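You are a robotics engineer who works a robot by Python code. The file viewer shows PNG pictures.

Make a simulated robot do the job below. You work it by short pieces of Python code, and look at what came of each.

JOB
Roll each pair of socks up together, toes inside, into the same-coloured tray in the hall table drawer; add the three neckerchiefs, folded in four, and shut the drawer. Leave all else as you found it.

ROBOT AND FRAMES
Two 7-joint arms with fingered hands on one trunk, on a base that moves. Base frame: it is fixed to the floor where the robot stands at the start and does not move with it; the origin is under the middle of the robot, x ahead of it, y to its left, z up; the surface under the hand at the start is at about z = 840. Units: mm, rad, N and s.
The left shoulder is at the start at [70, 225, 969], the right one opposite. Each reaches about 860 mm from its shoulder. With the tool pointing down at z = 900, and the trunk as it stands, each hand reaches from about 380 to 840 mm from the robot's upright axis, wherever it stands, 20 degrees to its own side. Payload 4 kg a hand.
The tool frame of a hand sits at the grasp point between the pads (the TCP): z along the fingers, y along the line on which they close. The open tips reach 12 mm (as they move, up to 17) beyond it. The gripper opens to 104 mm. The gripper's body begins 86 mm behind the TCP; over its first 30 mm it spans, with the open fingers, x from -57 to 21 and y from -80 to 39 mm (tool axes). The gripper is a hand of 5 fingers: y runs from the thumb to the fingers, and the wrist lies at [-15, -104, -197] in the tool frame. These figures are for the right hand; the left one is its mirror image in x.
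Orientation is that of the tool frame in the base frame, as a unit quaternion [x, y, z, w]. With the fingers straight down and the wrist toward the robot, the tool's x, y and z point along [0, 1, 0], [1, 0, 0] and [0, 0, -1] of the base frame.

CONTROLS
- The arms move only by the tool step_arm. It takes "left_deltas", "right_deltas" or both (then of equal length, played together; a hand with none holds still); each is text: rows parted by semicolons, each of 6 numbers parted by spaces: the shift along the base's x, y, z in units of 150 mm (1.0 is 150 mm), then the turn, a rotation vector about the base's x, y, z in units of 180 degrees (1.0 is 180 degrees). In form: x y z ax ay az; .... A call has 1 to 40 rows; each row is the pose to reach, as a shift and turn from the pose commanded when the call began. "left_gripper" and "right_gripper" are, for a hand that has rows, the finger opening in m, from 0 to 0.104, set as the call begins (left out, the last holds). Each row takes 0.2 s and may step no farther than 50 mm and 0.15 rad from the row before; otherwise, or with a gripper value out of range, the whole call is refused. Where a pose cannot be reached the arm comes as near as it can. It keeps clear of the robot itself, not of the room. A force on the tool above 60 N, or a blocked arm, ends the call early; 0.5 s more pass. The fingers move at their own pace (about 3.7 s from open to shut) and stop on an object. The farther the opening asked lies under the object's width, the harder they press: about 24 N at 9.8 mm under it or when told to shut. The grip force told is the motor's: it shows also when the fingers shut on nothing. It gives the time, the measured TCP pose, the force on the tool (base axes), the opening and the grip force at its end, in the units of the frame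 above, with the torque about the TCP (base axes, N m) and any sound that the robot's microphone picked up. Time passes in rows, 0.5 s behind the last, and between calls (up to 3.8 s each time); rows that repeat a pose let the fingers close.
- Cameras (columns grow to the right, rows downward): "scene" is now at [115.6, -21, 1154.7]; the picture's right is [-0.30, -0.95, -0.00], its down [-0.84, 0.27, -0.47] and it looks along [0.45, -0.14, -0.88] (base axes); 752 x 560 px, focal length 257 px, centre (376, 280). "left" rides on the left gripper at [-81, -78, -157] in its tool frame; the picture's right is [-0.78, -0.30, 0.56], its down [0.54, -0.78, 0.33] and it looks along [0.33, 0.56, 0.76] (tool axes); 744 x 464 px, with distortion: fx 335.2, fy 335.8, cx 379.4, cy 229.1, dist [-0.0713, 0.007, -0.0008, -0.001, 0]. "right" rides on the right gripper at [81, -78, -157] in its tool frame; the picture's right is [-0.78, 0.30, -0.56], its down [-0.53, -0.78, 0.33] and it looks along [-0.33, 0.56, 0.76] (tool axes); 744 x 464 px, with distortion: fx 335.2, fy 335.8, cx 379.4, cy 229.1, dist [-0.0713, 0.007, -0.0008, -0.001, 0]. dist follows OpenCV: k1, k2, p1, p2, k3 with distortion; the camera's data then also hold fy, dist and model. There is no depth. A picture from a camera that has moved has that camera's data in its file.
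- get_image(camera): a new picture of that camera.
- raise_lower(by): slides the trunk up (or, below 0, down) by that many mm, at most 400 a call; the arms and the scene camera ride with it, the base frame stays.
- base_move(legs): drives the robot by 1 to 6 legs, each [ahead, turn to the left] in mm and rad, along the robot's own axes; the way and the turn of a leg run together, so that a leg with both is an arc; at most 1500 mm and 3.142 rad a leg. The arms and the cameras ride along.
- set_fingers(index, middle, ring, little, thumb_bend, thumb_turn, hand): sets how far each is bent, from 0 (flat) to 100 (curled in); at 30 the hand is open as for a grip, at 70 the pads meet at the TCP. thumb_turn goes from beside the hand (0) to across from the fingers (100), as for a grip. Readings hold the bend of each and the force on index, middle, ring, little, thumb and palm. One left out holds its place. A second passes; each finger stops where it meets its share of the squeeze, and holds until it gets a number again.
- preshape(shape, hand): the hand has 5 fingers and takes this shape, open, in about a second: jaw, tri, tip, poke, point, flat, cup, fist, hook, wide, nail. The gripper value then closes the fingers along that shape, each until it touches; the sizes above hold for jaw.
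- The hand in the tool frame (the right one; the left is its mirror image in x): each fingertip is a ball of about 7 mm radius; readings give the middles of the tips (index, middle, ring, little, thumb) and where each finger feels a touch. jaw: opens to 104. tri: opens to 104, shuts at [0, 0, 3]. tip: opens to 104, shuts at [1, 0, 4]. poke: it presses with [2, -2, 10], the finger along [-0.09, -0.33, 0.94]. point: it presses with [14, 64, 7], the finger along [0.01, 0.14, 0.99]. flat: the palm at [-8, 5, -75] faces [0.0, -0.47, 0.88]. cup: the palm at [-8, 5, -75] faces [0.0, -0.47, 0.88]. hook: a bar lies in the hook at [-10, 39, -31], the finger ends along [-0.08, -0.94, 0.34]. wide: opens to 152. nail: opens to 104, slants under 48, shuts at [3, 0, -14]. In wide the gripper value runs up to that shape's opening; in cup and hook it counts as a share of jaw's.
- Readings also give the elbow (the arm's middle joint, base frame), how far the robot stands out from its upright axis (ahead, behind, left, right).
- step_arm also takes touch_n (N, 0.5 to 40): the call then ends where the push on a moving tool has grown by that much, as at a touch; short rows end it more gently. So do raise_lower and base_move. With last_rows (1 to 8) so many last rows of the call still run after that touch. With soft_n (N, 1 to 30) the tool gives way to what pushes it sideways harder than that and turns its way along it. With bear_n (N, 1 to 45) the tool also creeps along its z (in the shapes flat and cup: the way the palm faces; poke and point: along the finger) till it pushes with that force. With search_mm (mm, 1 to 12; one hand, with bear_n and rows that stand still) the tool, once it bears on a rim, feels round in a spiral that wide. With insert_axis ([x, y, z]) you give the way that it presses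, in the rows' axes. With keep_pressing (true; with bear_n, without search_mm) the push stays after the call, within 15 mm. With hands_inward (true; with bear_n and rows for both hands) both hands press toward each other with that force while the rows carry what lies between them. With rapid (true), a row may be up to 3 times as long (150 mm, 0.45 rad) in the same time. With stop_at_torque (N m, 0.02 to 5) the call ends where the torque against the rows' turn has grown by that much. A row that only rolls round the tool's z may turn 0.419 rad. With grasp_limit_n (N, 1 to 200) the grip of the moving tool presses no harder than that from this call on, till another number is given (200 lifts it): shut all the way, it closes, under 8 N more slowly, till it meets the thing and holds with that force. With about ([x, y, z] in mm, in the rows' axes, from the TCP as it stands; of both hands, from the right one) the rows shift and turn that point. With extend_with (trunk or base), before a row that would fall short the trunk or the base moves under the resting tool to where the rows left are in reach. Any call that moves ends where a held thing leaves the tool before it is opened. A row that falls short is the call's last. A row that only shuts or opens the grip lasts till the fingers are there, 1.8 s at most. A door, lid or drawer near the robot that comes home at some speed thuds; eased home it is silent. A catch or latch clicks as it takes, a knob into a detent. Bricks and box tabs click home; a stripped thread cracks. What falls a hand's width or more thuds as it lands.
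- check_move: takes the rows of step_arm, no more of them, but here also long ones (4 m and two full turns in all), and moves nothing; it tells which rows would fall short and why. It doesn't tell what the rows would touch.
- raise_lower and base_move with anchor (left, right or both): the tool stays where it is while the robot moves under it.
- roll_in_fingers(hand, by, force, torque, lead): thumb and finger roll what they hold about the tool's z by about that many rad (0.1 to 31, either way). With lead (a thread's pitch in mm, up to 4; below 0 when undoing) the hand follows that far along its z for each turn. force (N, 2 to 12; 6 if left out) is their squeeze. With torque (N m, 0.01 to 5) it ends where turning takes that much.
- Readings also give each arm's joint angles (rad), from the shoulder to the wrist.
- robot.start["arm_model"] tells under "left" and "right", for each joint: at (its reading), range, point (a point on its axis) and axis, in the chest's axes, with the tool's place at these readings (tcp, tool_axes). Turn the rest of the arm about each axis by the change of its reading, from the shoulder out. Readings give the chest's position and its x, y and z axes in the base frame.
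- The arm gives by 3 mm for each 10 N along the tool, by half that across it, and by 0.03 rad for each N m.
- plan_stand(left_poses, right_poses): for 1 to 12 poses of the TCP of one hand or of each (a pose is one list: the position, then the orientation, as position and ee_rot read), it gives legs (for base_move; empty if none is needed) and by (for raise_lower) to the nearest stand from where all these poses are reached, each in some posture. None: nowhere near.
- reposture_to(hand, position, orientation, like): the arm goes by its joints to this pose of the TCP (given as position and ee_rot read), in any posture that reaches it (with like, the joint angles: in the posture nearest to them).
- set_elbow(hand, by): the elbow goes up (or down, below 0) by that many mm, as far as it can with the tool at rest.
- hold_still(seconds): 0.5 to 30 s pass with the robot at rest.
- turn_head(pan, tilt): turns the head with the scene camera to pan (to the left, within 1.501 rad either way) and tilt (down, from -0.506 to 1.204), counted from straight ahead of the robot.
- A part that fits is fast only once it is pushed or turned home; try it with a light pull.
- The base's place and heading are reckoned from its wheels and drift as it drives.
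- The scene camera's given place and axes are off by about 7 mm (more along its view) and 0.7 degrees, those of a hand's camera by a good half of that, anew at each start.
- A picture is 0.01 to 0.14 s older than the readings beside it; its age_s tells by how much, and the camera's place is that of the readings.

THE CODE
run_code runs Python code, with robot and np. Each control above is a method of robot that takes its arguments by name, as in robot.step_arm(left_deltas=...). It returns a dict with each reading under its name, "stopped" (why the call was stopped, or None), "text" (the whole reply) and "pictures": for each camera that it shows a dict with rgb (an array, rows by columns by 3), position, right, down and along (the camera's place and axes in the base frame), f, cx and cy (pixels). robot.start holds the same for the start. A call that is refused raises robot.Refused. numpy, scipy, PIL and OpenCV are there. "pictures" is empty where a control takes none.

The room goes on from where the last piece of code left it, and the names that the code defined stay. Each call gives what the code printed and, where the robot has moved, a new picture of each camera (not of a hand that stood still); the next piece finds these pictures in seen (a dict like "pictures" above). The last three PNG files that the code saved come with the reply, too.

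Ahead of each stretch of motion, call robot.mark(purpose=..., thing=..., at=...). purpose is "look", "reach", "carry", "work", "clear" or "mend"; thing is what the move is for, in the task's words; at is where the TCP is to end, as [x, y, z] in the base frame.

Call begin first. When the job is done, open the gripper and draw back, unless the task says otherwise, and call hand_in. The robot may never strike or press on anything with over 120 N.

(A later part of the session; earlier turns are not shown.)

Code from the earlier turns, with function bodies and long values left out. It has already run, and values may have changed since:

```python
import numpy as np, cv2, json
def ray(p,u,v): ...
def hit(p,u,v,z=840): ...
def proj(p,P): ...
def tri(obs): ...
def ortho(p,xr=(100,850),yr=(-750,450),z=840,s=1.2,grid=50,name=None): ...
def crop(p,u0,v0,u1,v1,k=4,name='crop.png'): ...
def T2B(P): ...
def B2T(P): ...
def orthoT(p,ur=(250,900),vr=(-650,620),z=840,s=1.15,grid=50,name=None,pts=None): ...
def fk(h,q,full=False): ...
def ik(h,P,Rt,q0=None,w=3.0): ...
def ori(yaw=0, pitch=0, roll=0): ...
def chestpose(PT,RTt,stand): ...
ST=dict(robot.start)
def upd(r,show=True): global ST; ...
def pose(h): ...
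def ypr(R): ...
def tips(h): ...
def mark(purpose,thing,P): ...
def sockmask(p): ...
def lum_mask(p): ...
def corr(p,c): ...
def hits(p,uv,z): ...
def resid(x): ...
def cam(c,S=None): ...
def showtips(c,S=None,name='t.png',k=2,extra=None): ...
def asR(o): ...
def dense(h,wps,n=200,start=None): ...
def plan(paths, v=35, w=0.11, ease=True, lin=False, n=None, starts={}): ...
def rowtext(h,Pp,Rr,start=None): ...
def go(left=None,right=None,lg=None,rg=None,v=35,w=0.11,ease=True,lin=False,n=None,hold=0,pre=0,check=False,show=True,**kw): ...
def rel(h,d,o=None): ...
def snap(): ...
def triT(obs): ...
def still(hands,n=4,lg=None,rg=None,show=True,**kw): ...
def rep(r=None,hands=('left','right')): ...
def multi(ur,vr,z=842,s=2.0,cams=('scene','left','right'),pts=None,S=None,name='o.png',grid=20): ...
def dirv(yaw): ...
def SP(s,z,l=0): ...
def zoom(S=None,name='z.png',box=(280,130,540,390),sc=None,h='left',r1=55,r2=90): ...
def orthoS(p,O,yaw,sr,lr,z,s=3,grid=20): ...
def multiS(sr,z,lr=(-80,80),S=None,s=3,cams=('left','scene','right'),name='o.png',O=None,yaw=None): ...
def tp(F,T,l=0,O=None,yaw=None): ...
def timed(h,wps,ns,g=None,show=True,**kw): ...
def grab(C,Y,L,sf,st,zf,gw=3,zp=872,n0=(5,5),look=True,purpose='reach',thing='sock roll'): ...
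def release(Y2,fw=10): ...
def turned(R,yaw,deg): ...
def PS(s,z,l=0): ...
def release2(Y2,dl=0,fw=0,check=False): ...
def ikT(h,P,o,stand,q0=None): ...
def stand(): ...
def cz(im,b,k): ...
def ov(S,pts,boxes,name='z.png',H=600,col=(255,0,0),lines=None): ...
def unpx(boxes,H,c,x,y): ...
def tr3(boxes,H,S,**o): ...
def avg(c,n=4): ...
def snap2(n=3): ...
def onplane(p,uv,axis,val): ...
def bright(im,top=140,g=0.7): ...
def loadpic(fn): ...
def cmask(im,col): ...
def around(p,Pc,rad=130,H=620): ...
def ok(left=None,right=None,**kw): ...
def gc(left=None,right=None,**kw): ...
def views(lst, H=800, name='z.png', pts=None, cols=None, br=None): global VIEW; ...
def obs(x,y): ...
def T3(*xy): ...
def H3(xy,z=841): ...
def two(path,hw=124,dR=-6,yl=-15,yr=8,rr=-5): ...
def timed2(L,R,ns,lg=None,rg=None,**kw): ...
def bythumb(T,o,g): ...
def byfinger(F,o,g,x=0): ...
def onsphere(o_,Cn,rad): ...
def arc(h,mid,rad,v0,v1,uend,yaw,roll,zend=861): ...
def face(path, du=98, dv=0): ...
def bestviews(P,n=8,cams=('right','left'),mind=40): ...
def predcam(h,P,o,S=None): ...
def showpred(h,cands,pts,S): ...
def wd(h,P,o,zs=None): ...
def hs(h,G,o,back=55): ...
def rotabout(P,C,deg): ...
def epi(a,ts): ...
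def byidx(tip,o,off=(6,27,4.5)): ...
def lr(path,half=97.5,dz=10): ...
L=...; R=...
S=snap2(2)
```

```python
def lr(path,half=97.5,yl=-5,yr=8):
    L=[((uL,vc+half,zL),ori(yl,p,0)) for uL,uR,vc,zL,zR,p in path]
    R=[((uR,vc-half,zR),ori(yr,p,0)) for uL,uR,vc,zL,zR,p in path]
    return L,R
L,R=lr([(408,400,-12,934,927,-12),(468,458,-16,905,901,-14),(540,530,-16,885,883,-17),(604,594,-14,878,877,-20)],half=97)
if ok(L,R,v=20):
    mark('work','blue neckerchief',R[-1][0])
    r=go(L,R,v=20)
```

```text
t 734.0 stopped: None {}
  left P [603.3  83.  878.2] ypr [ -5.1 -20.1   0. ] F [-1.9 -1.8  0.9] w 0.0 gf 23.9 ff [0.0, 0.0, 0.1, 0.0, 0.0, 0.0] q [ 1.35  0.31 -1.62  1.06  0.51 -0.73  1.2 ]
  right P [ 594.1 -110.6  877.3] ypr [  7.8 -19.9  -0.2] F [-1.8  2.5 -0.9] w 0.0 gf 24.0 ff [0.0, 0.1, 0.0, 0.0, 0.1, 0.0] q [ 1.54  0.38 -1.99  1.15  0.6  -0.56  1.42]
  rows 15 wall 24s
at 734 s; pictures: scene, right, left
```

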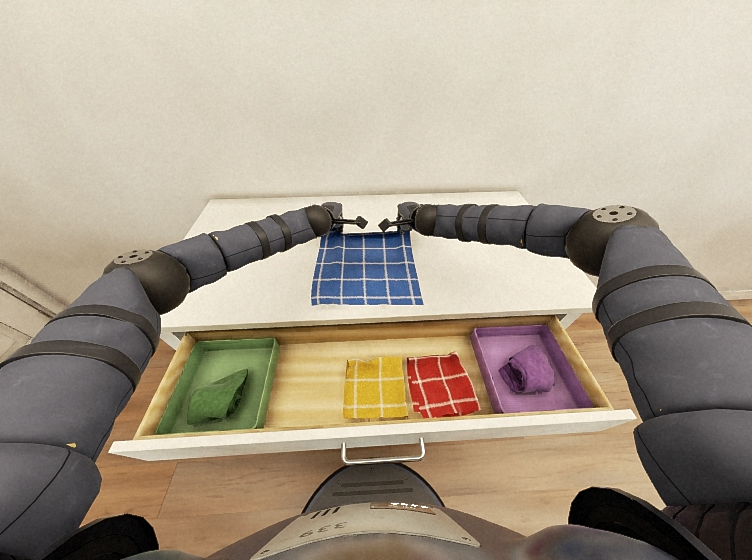

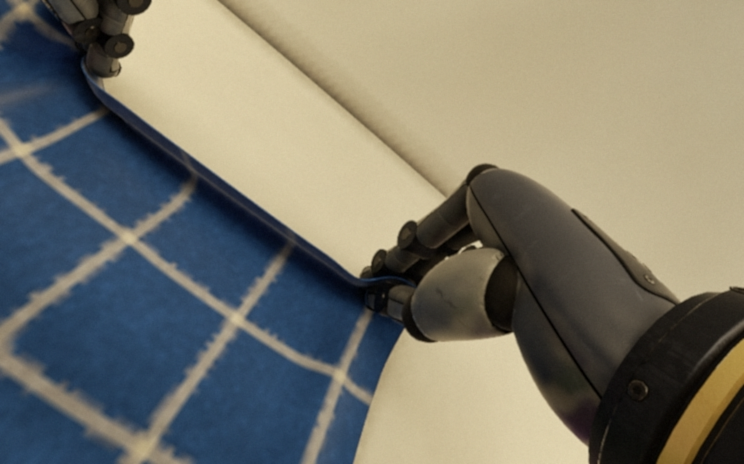

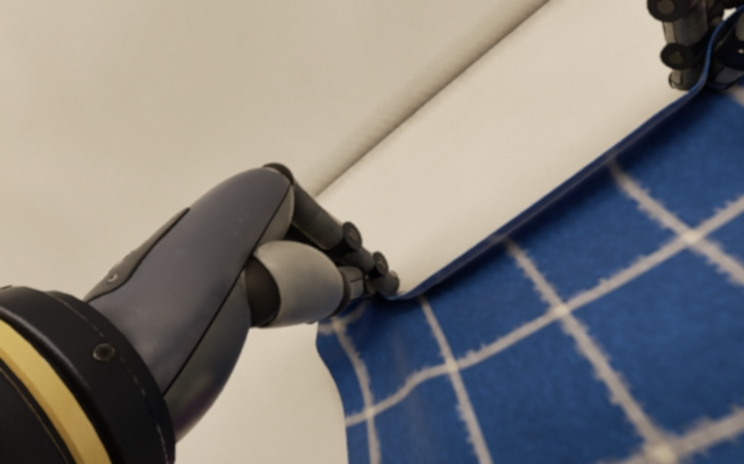

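```python
S=snap2(3)
multi((290,640),(-200,190),z=843,s=1.7,S=S)
print(ST['left_grip_force'],ST['right_grip_force'])
```

```text
23.9 24.0
at 734 s; pictures: o.png
```

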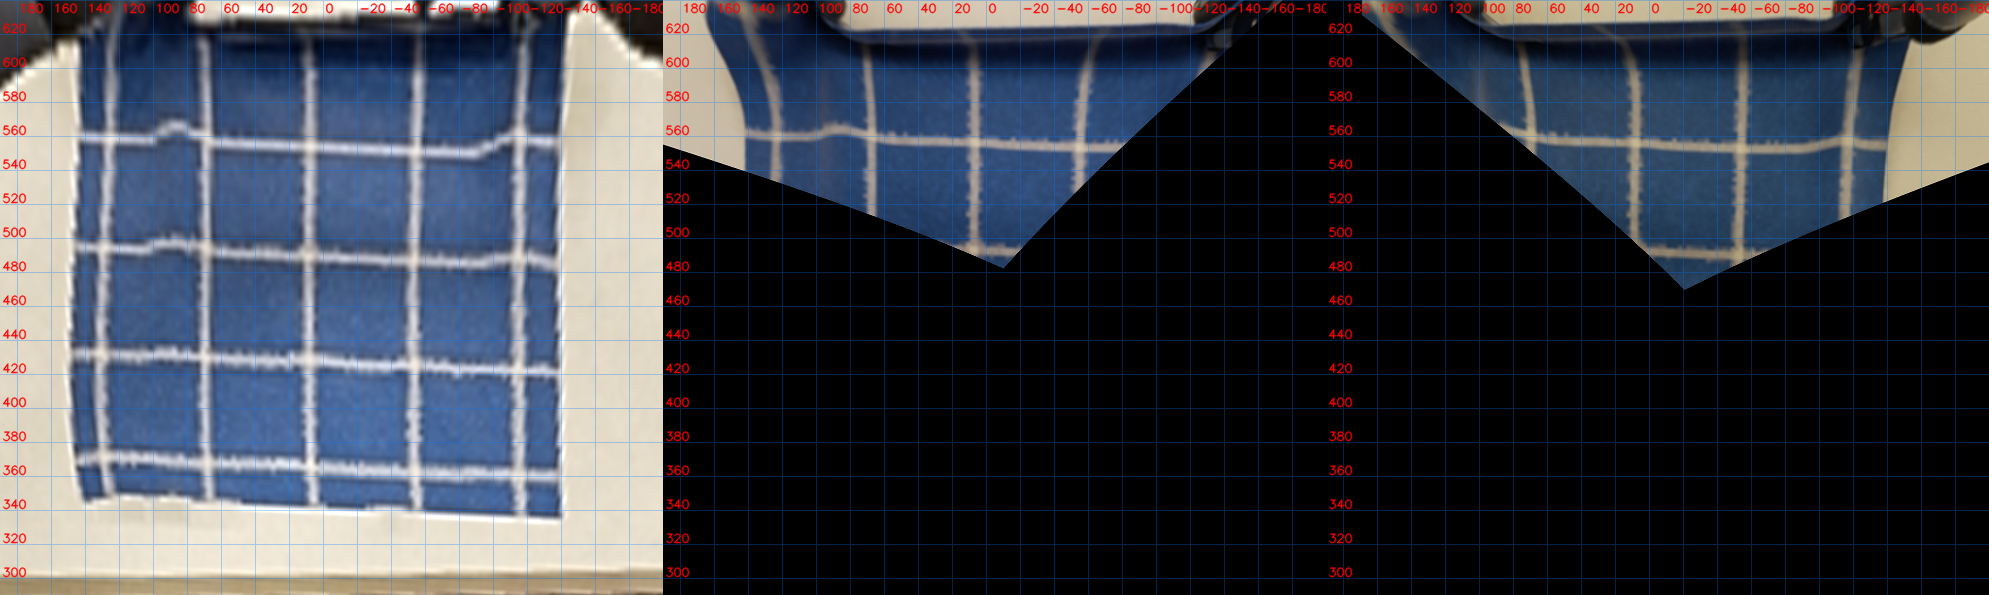

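```python
L,R=lr([(590,581,-14,908,904,-20),(554,546,-14,952,945,-20),(497,488,-14,979,969,-21),(455,449,-14,941,934,-23),(413,409,-14,902,899,-25),(373,371,-14,864,864,-26)],half=96.7)
if ok(L,R,v=20):
    mark('work','blue neckerchief',R[-1][0])
    r=go(L,R,v=20)
```

```text
t 738.1 stopped: None {}
  left P [373.8  83.3 864.2] ypr [ -5.1 -26.4   0. ] F [-0.9 -2.7  0.8] w 0.0 gf 24.2 ff [0.0, 0.0, 0.0, 0.0, 0.0, 0.1] q [ 1.18  0.65 -1.73  2.06 -0.03 -1.33  1.66]
  right P [ 371.  -111.2  863.4] ypr [  8.1 -25.9   0.2] F [-2.3  3.8 -0.1] w 0.0 gf 23.8 ff [0.0, 0.0, 0.0, 0.0, 0.0, 0.1] q [ 1.44  0.74 -2.03  2.11 -0.02 -1.18  1.85]
  rows 18 wall 28s
at 738 s; pictures: scene, right, left
```

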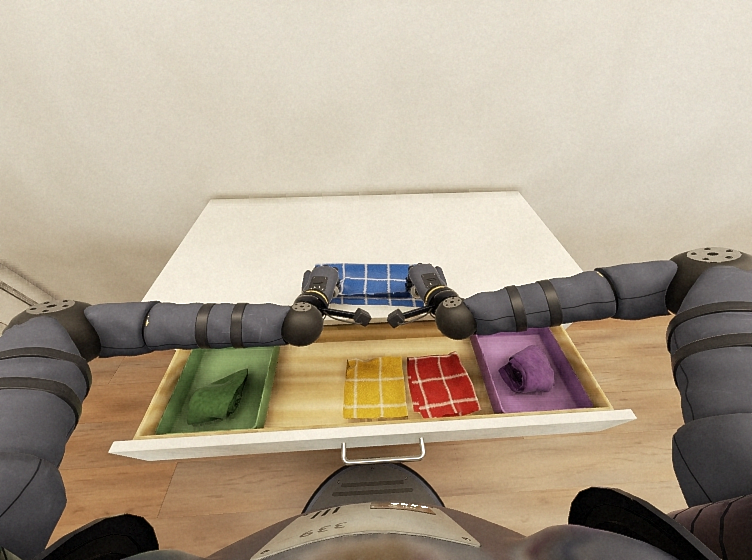

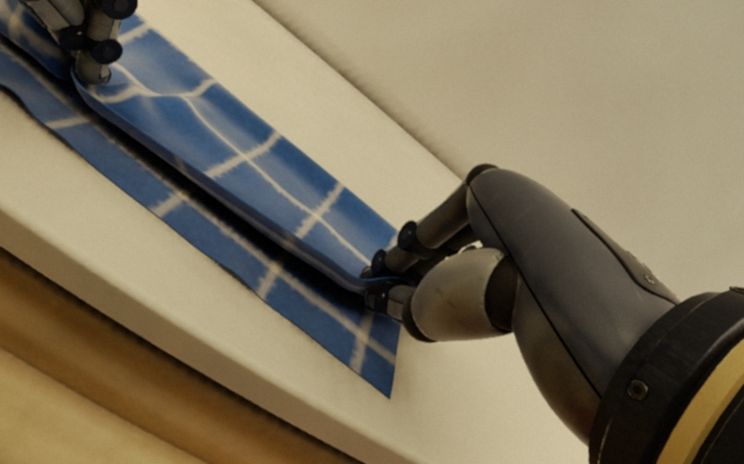

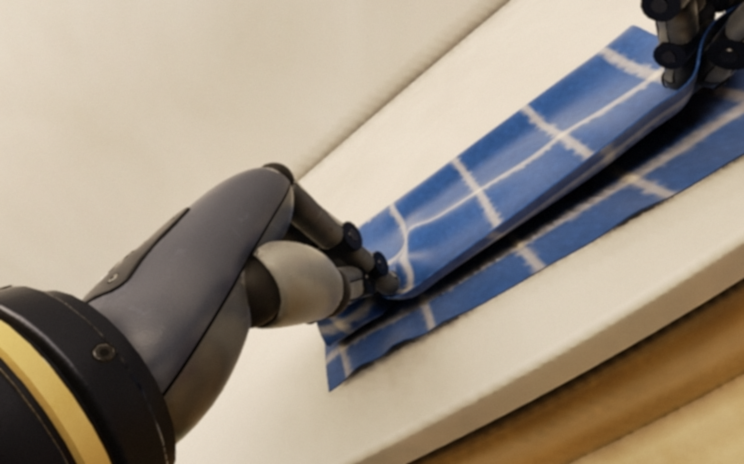

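```python
S=snap2(3)
multi((290,560),(-200,190),z=845,s=1.7,S=S)
print(ST['left_grip_force'],ST['right_grip_force'])
```

```text
24.2 23.8
at 738 s; pictures: o.png
```

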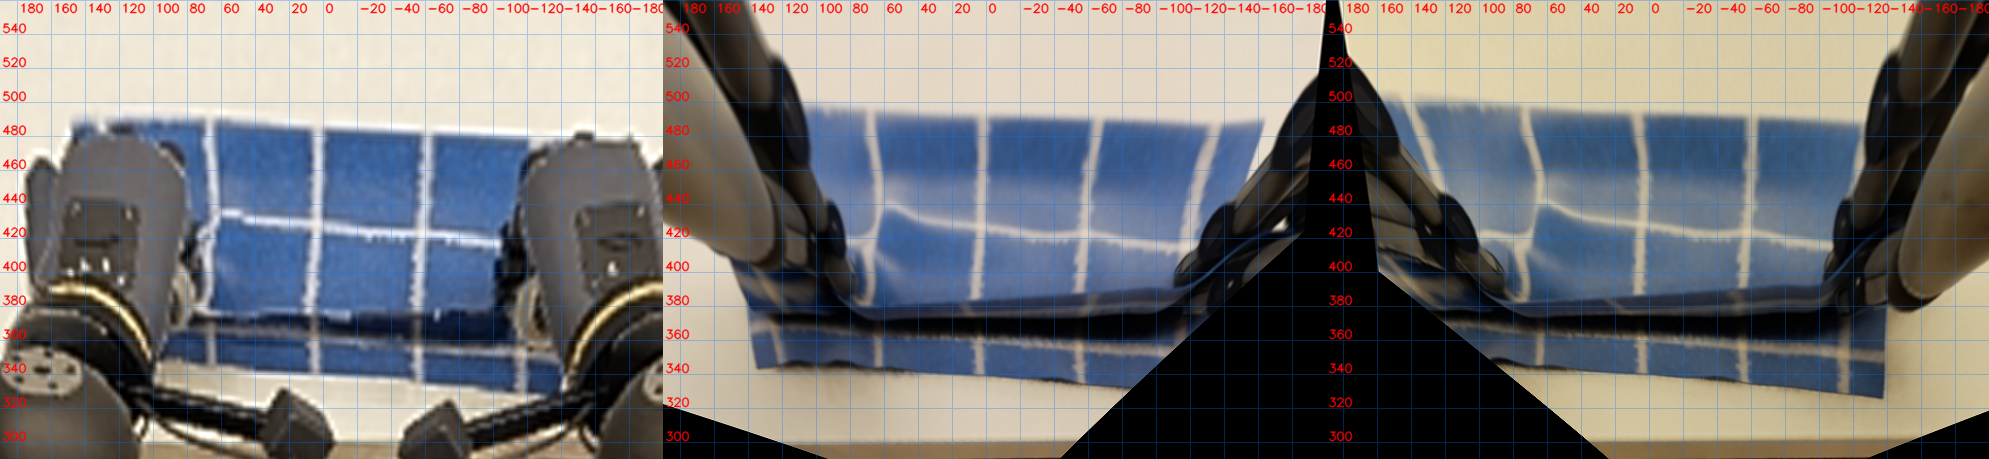

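```python
oL=ori(-5,-26,0);oR=ori(8,-26,0)
L=[((369,84,863),oL),((352,86,863),oL),((337,88,870),oL),((332,92,905),ori(-8,-22,0)),((390,100,960),ori(-40,-10,0)),((450,70,975),ori(-75,-2,0))]
R=[((364,-111,863),oR),((346,-112,863),oR),((329,-113,870),oR),((324,-115,905),ori(11,-22,0)),((335,-105,960),ori(42,-10,0)),((352,-65,975),ori(75,-2,0))]
mark('clear','blue neckerchief',(352,-65,975))
r=timed2(L,R,[2,4,2,2,5,5],lg=44,rg=44)
```

```text
t 742.7 stopped: None {}
  left P [449.6  70.6 975.6] ypr [-75.1  -1.9   0.1] F [-0.6  0.8  0.4] w 44.9 gf 0.0 ff [0.1, 0.0, 0.0, 0.1, 0.0, 0.0] q [ 1.6   0.52 -1.62  1.26  2.02 -0.99 -0.7 ]
  right P [351.6 -65.1 975.7] ypr [74.9 -2.   0.2] F [-2.3 -1.5 -2. ] w 44.1 gf 0.0 ff [0.0, 0.0, 0.0, 0.1, 0.1, 0.0] q [ 1.85  0.7  -1.94  1.74  2.07 -0.72 -0.5 ]
  wall 19s
at 743 s; pictures: scene, right, left
```

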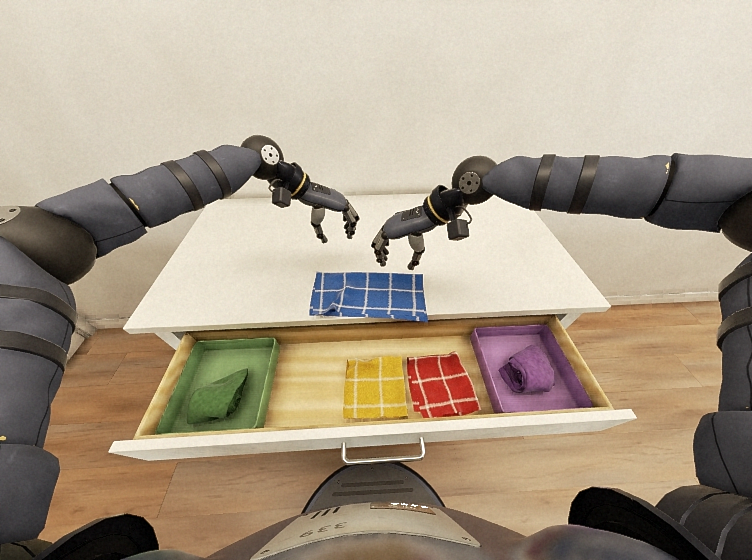

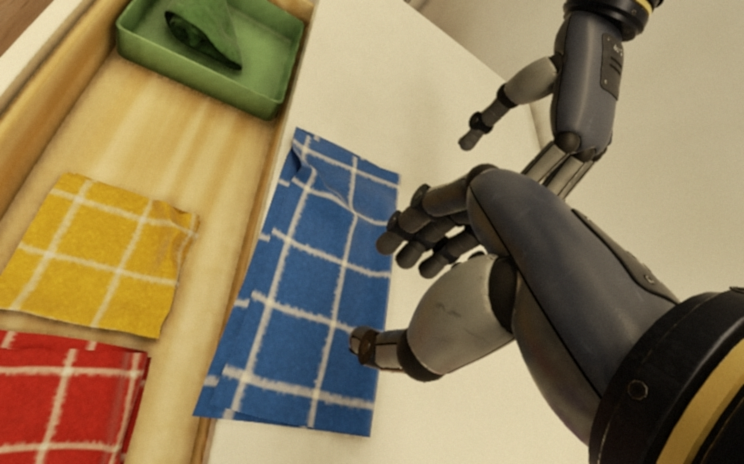

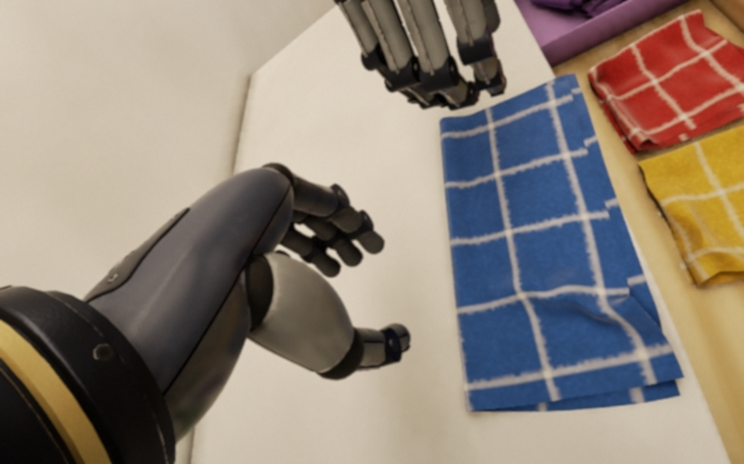

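```python
S=snap2(3)
multi((290,540),(-190,190),z=844,s=1.72,S=S)
```

```text
at 743 s; pictures: o.png
```

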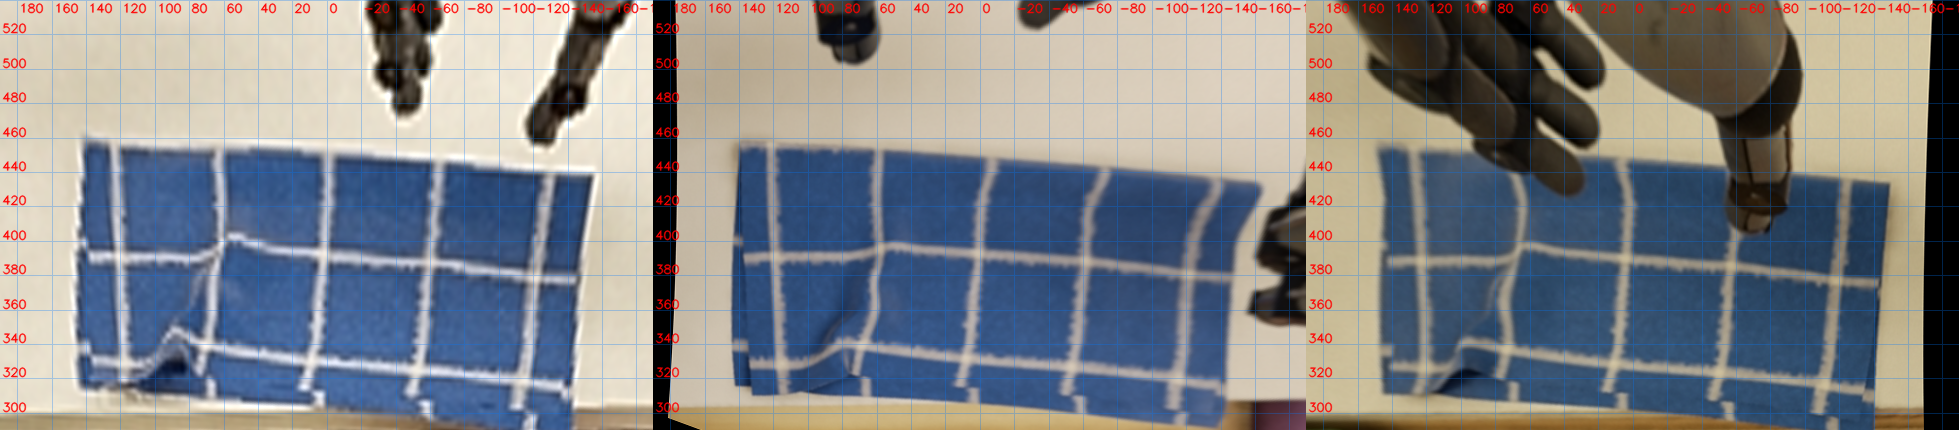

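```python
oL=ori(-93,-0.3,0);oR=ori(87,-0.3,0)
L=[((434,10,910),oL),((430,-3,872),oL),((430,-3,854.5),oL)]
R=[((336,-10,910),oR),((334,2,872),oR),((334,2,854.5),oR)]
if ok(L,R,v=22):
    mark('reach','blue neckerchief',(334,2,854.5))
    r=go(L,R,lg=46,rg=46,v=22)
    mark('work','blue neckerchief',(334,2,851))
    r=still(['left','right'],n=5,bear_n=10)
    r=still(['left','right'],n=9,lg=0,rg=0,bear_n=9)
```

```text
t 745.0 stopped: None {}
  left P [430.7  -2.8 853.5] ypr [-92.9  -0.2   0.1] F [-0.9  0.4  1.2] w 45.6 gf 0.1 ff [0.0, 0.0, 0.0, 0.1, 0.1, 0.0] q [ 1.38  0.26 -1.6   1.    2.02 -1.03 -1.08]
  right P [334.8   1.6 853.8] ypr [87.2 -0.5 -0.2] F [-2.6 -0.6 -0.4] w 43.7 gf 0.1 ff [0.1, 0.0, 0.1, 0.0, 0.1, 0.1] q [ 1.6   0.47 -1.97  1.59  2.02 -0.62 -0.7 ]
  rows 9 wall 6s
t 746.5 stopped: None {'left_mean force': [0.4, 0.44, 7.64], 'right_mean force': [-3.09, -0.62, 8.61]}
  left P [430.4  -3.  852.3] ypr [-92.8  -0.3   0.4] F [ 0.6  0.6 10.4] w 46.4 gf 0.0 ff [0.1, 0.0, 0.0, 0.0, 0.0, 0.0] q [ 1.37  0.26 -1.59  1.    2.02 -1.03 -1.08]
  right P [334.3   2.4 852.7] ypr [87.2 -0.5 -0.4] F [-2.6 -1.6 10.2] w 46.8 gf 0.1 ff [0.0, 0.0, 0.1, 0.0, 0.0, 0.0] q [ 1.6   0.47 -1.97  1.59  2.01 -0.61 -0.69]
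  wall 10s
t 751.1 stopped: None {'left_mean force': [-2.43, 2.34, 9.22], 'right_mean force': [-1.64, -0.91, 8.61]}
  left P [429.6  -3.  853. ] ypr [-92.9  -0.3   0.2] F [-2.3  0.4  9. ] w 0.0 gf 24.0 ff [0.0, 0.1, 0.1, 0.0, 0.1, 0.1] q [ 1.37  0.26 -1.59  1.    2.02 -1.03 -1.08]
  right P [334.6   2.1 852.8] ypr [87.2 -0.7 -0.5] F [-1.4 -1.   8.3] w 0.0 gf 24.1 ff [0.1, 0.1, 0.0, 0.0, 0.1, 0.0] q [ 1.59  0.47 -1.96  1.59  2.02 -0.61 -0.7 ]
  wall 38s
at 751 s; pictures: scene, right, left
```

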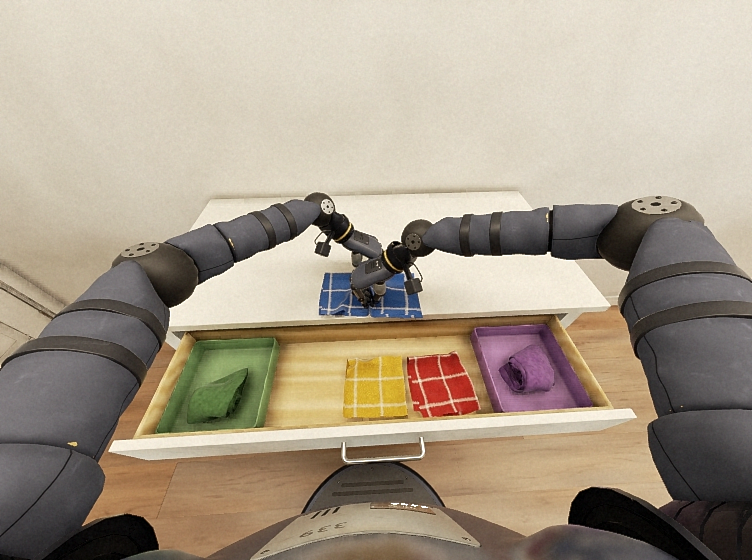

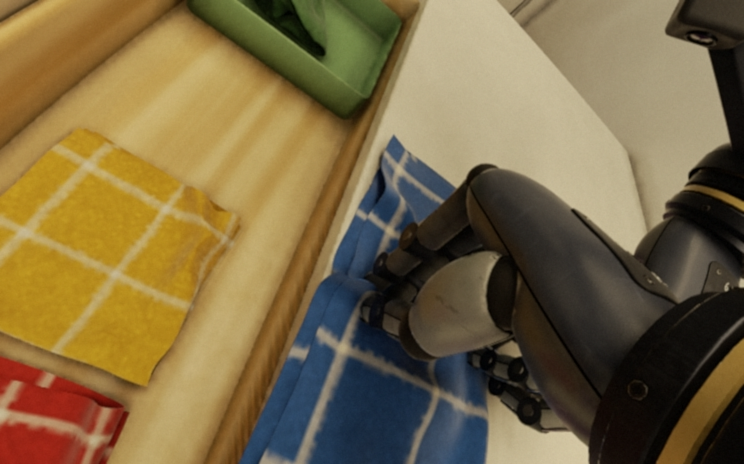

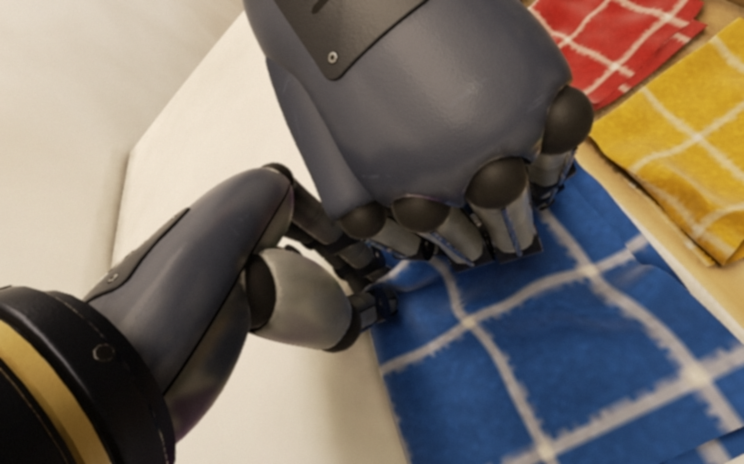

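```python
L=[((430,-3,880),ori(-93,0,0)),((429,2,940),ori(-92,0,0)),((426,12,995),ori(-91,0,0))]
R=[((334.5,2,880),ori(87,0,0)),((333,5,940),ori(88,0,0)),((330,14,995),ori(89,0,0))]
if ok(L,R,v=18):
    mark('work','blue neckerchief',(330,14,995))
    r=go(L,R,v=18)
```

```text
t 753.5 stopped: None {}
  left P [427.   12.9 989.9] ypr [-90.7   0.3  -0.4] F [-2.  -1.1 -0.2] w 0.0 gf 23.9 ff [0.0, 0.0, 0.0, 0.0, 0.1, 0.0] q [ 1.59  0.35 -1.54  1.14  2.05 -1.18 -0.87]
  right P [330.2  13.7 988.7] ypr [89.  -0.1  0.4] F [-0.1  0.5 -2.3] w 0.0 gf 23.8 ff [0.0, 0.0, 0.0, 0.0, 0.1, 0.0] q [ 1.81  0.48 -1.84  1.63  2.14 -0.84 -0.61]
  rows 10 wall 19s
at 754 s; pictures: scene, right, left
```

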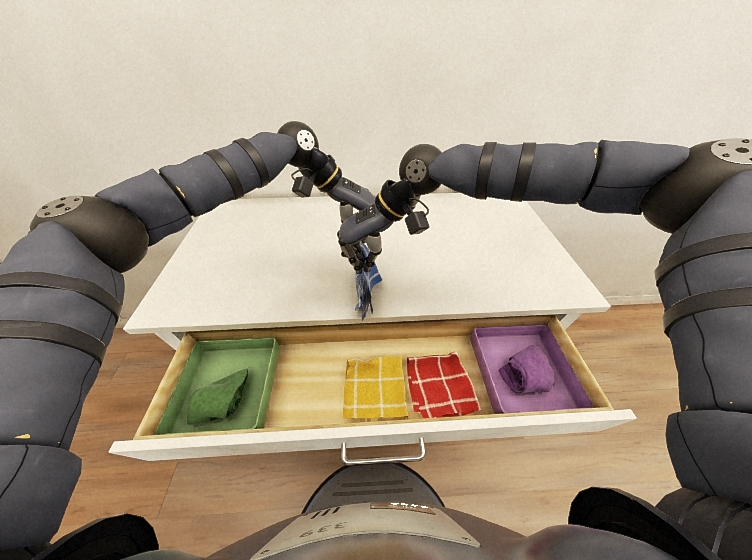

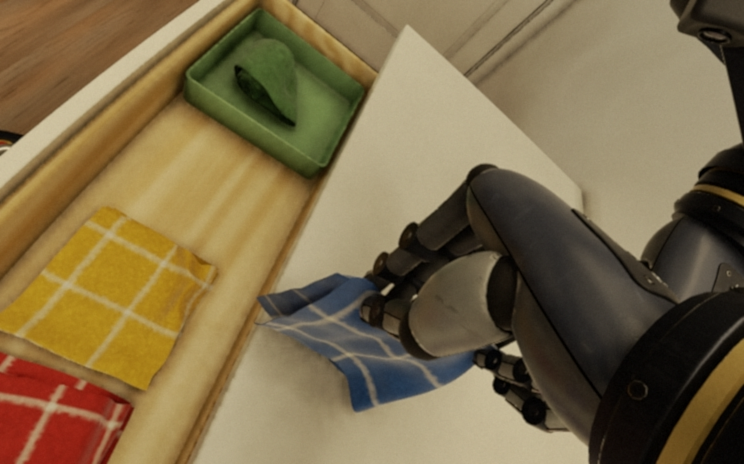

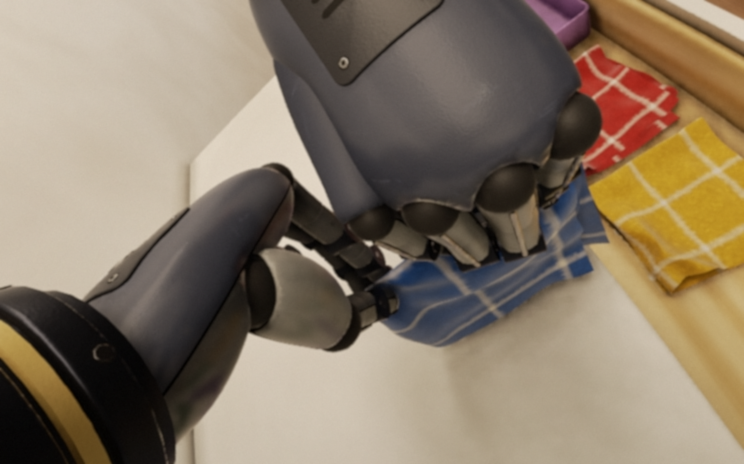

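```python
S=snap2(3)
views([(S['scene'],(375,14,925),130),(S['left'],(375,14,925),130),(S['right'],(375,14,925),130)],H=650,br=215)
multi((60,330),(-290,300),z=716,s=1.6,cams=('scene',),S=S)
```

```text
at 755 s; pictures: z.png, o.png
```

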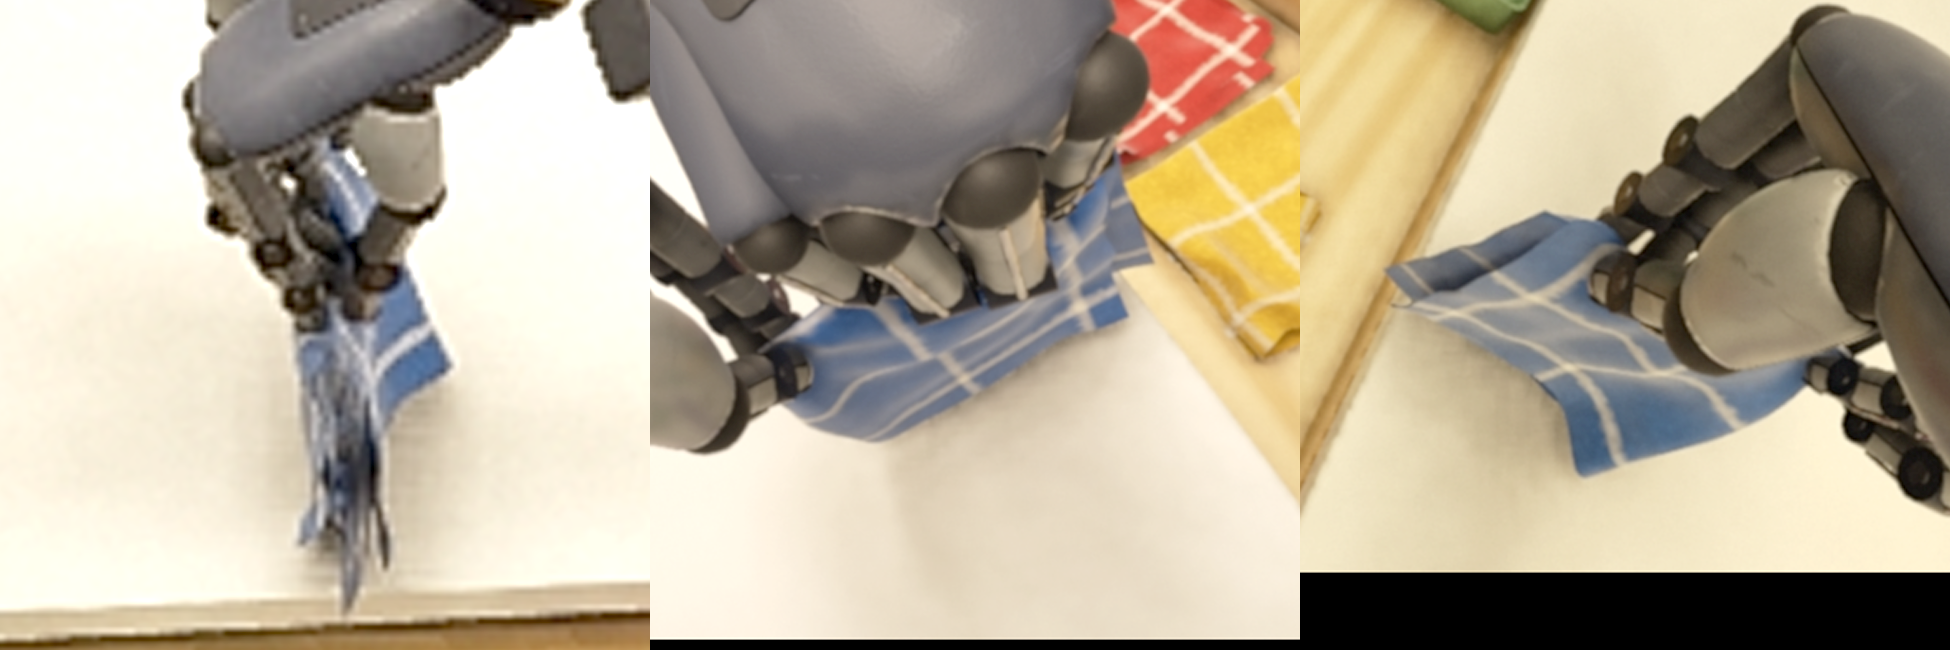

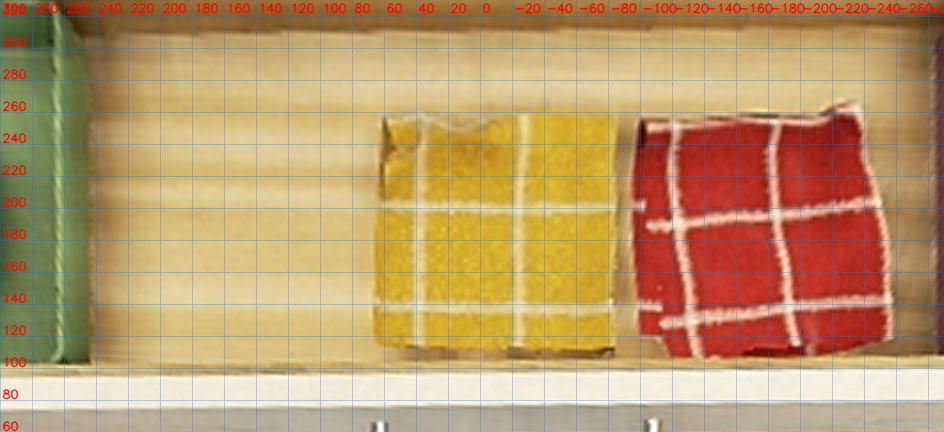

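```python
for nm,a,b in [('wing tip',(452,372),(1582,475)),('bend',(385,420),(1562,400)),('near tip',(347,612),(1385,270)),('near tip2',(388,565),(1393,305))]:
    print(nm,T3(a,b))
print('left far',T3((300,545),(1125,318)))
multi((60,330),(150,480),z=762,s=2.0,cams=('scene','right'),S=S,name='o.png')
multi((60,330),(150,480),z=735,s=2.0,cams=('scene','right'),S=S,name='o2.png')
```

```text
wing tip (array([419.5, -38.5, 845.5]), array([3.6, 3.6]))
bend (array([402.8,  -7.4, 832.8]), array([3.1, 3.1]))
near tip (array([291.7,  10.9, 845. ]), array([1.2, 1.2]))
near tip2 (array([298.1,  -6.2, 867.8]), array([1.2, 1.2]))
left far (array([320.1,  25.9, 853.3]), array([2.5, 2.5]))
at 755 s; pictures: o.png, o2.png
```

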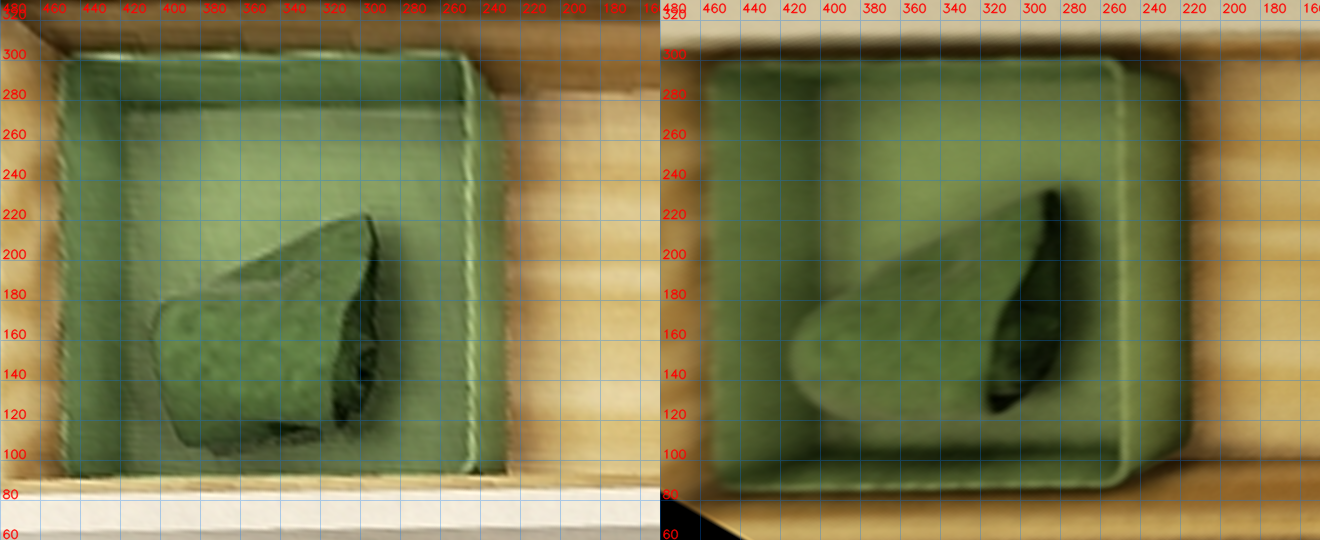

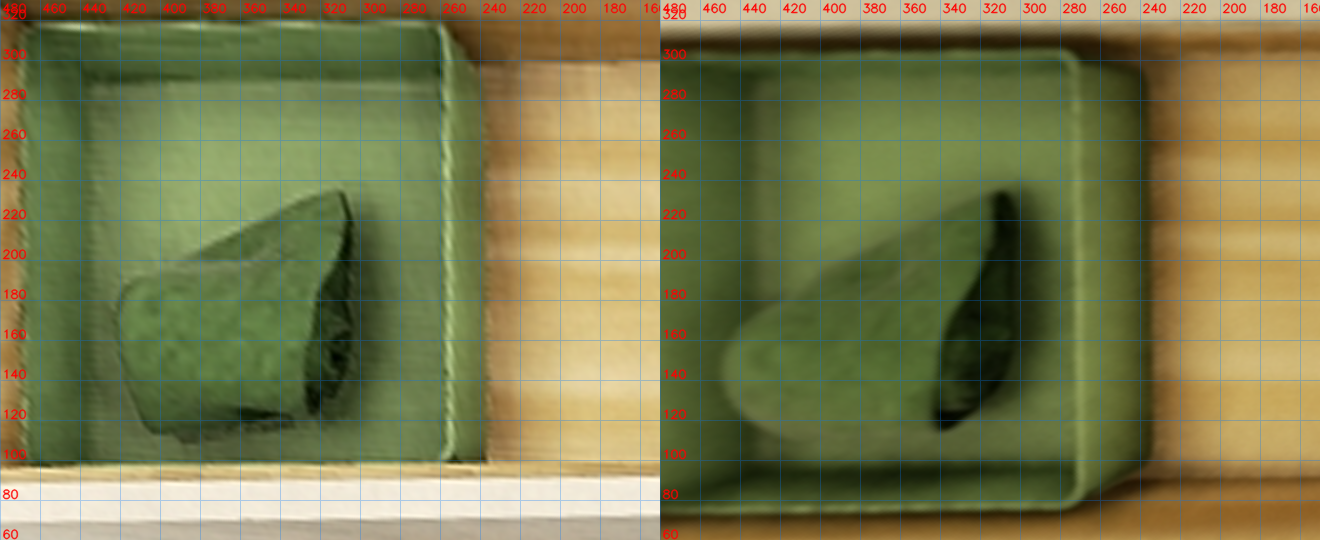

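```python
WL,WR=face([(312,40,1006,0,1),(240,140,1004,0,4),(165,235,975,0,7),(143,270,940,0,8)],du=96,dv=0)
WL=[(p,ori(*o)) for p,o in WL];WR=[(p,ori(*o)) for p,o in WR]
if ok(WL,WR,v=26):
    mark('carry','blue neckerchief',WR[-1][0])
    r=go(WL,WR,v=26)
```

```text
t 758.9 stopped: None {}
  left P [239.1 269.8 939.9] ypr [-90.3  -0.2   7.9] F [-2.7  0.2  0.7] w 0.0 gf 23.7 ff [0.0, 0.1, 0.0, 0.0, 0.0, 0.0] q [ 1.48  1.4  -1.57  2.07  2.01 -1.03 -1.11]
  right P [142.9 269.6 939.5] ypr [90.   0.2 -7.9] F [-1.8  1.  -1.3] w 0.0 gf 23.6 ff [0.0, 0.0, 0.0, 0.1, 0.0, 0.0] q [ 1.81 -0.25 -1.83  1.7   1.3  -0.7   0.55]
  rows 15 wall 29s
at 759 s; pictures: scene, right, left
```

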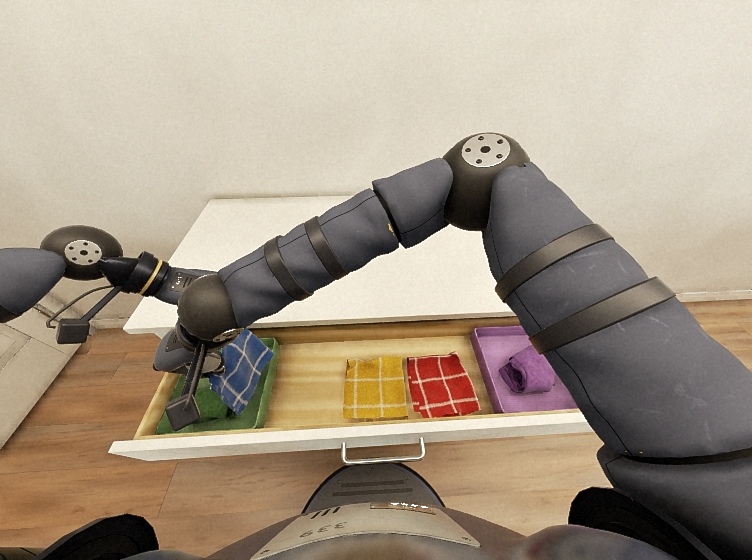

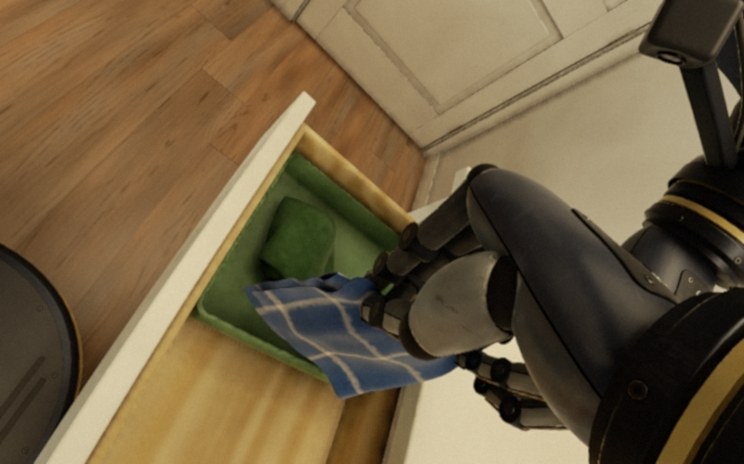

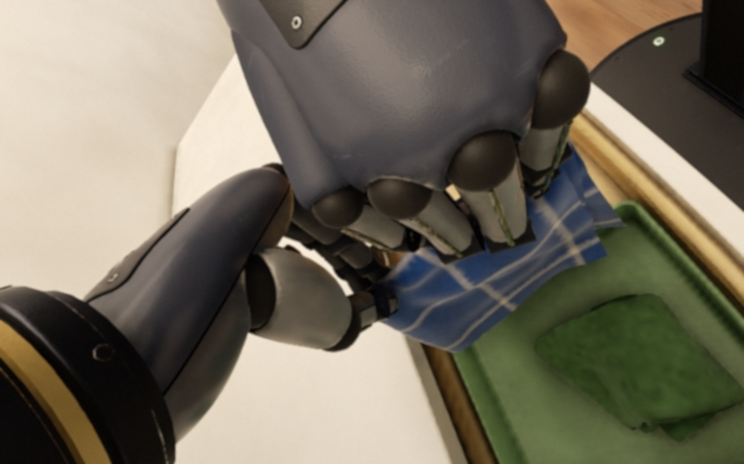

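```python
S=snap2(3)
views([(S['scene'],(185,265,850),130),(S['left'],(185,265,850),130),(S['right'],(185,265,850),130)],H=650,br=215)
```

```text
at 760 s; pictures: z.png
```

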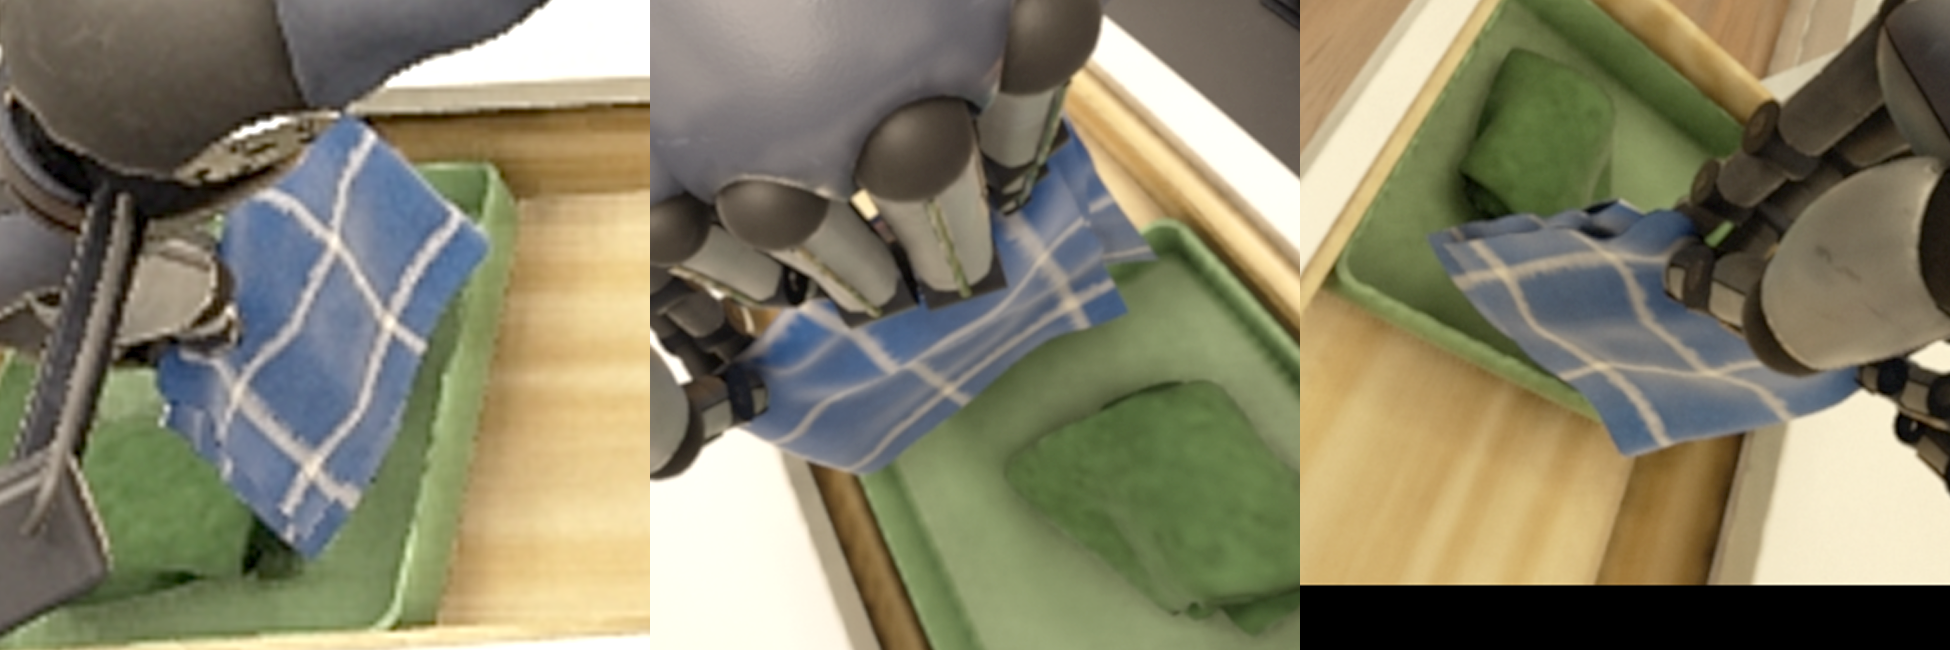

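```python
for nm,a,b in [('far tip',(490,240),(1622,455)),('far line',(455,210),(1668,443)),('mid hem',(425,352),(1563,382)),('near line',(357,497),(1453,280)),('near tip',(312,558),(1430,237)),('near cross',(307,470),(1505,272))]:
    print(nm,T3(a,b))
```

```text
far tip (array([245.7, 228.4, 793.2]), array([0.9, 0.9]))
far line (array([249.2, 237.7, 818.6]), array([0.2, 0.2]))
mid hem (array([191.3, 242.2, 806. ]), array([1.5, 1.5]))
near line (array([136.6, 264. , 783.7]), array([2.3, 2.3]))
near tip (array([114.5, 273.2, 790.1]), array([0.4, 0.4]))
near cross (array([134.9, 263.8, 833.9]), array([0.3, 0.3]))
at 760 s; pictures: none, as the robot has not moved
```

```python
def face2(path,du=96):
    L=[];R=[]
    for u,v,z,yw,p,r_ in path:
        a=np.radians(yw)
        L.append(((u+du*np.cos(a),v+du*np.sin(a),z),ori(-90+yw,p,r_)));R.append(((u,v,z),ori(90+yw,-p,-r_)))
    return L,R
WL,WR=face2([(144,279,928,15,0,8),(144,280,882,15,0,8),(143,242,869,10,2,8),(142,202,847,4,5,8),(141,172,813,0,8,8),(141,154,778,0,9,8),(141,138,751,0,9,8),(141,101,737,0,9,8)])
if ok(WL,WR,v=16):
    mark('carry','blue neckerchief',WR[-1][0])
    r=go(WL,WR,v=16)
```

```text
t 764.7 stopped: None {}
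  left P [236.8 100.7 737. ] ypr [-90.1   9.    8.1] F [-2.1 -0.5  1.1] w 0.0 gf 24.5 ff [0.0, 0.1, 0.0, 0.1, 0.0, 0.0] q [ 1.18  0.76 -1.82  1.93  1.13 -0.7  -0.36]
  right P [141.1 101.1 737.1] ypr [90.2 -9.1 -8.3] F [-0.4  1.4 -2.7] w 0.0 gf 24.7 ff [0.0, 0.1, 0.0, 0.1, 0.0, 0.0] q [ 0.92  0.42 -1.77  1.96  0.53 -0.63  0.22]
  rows 24 wall 64s
at 765 s; pictures: scene, right, left
```

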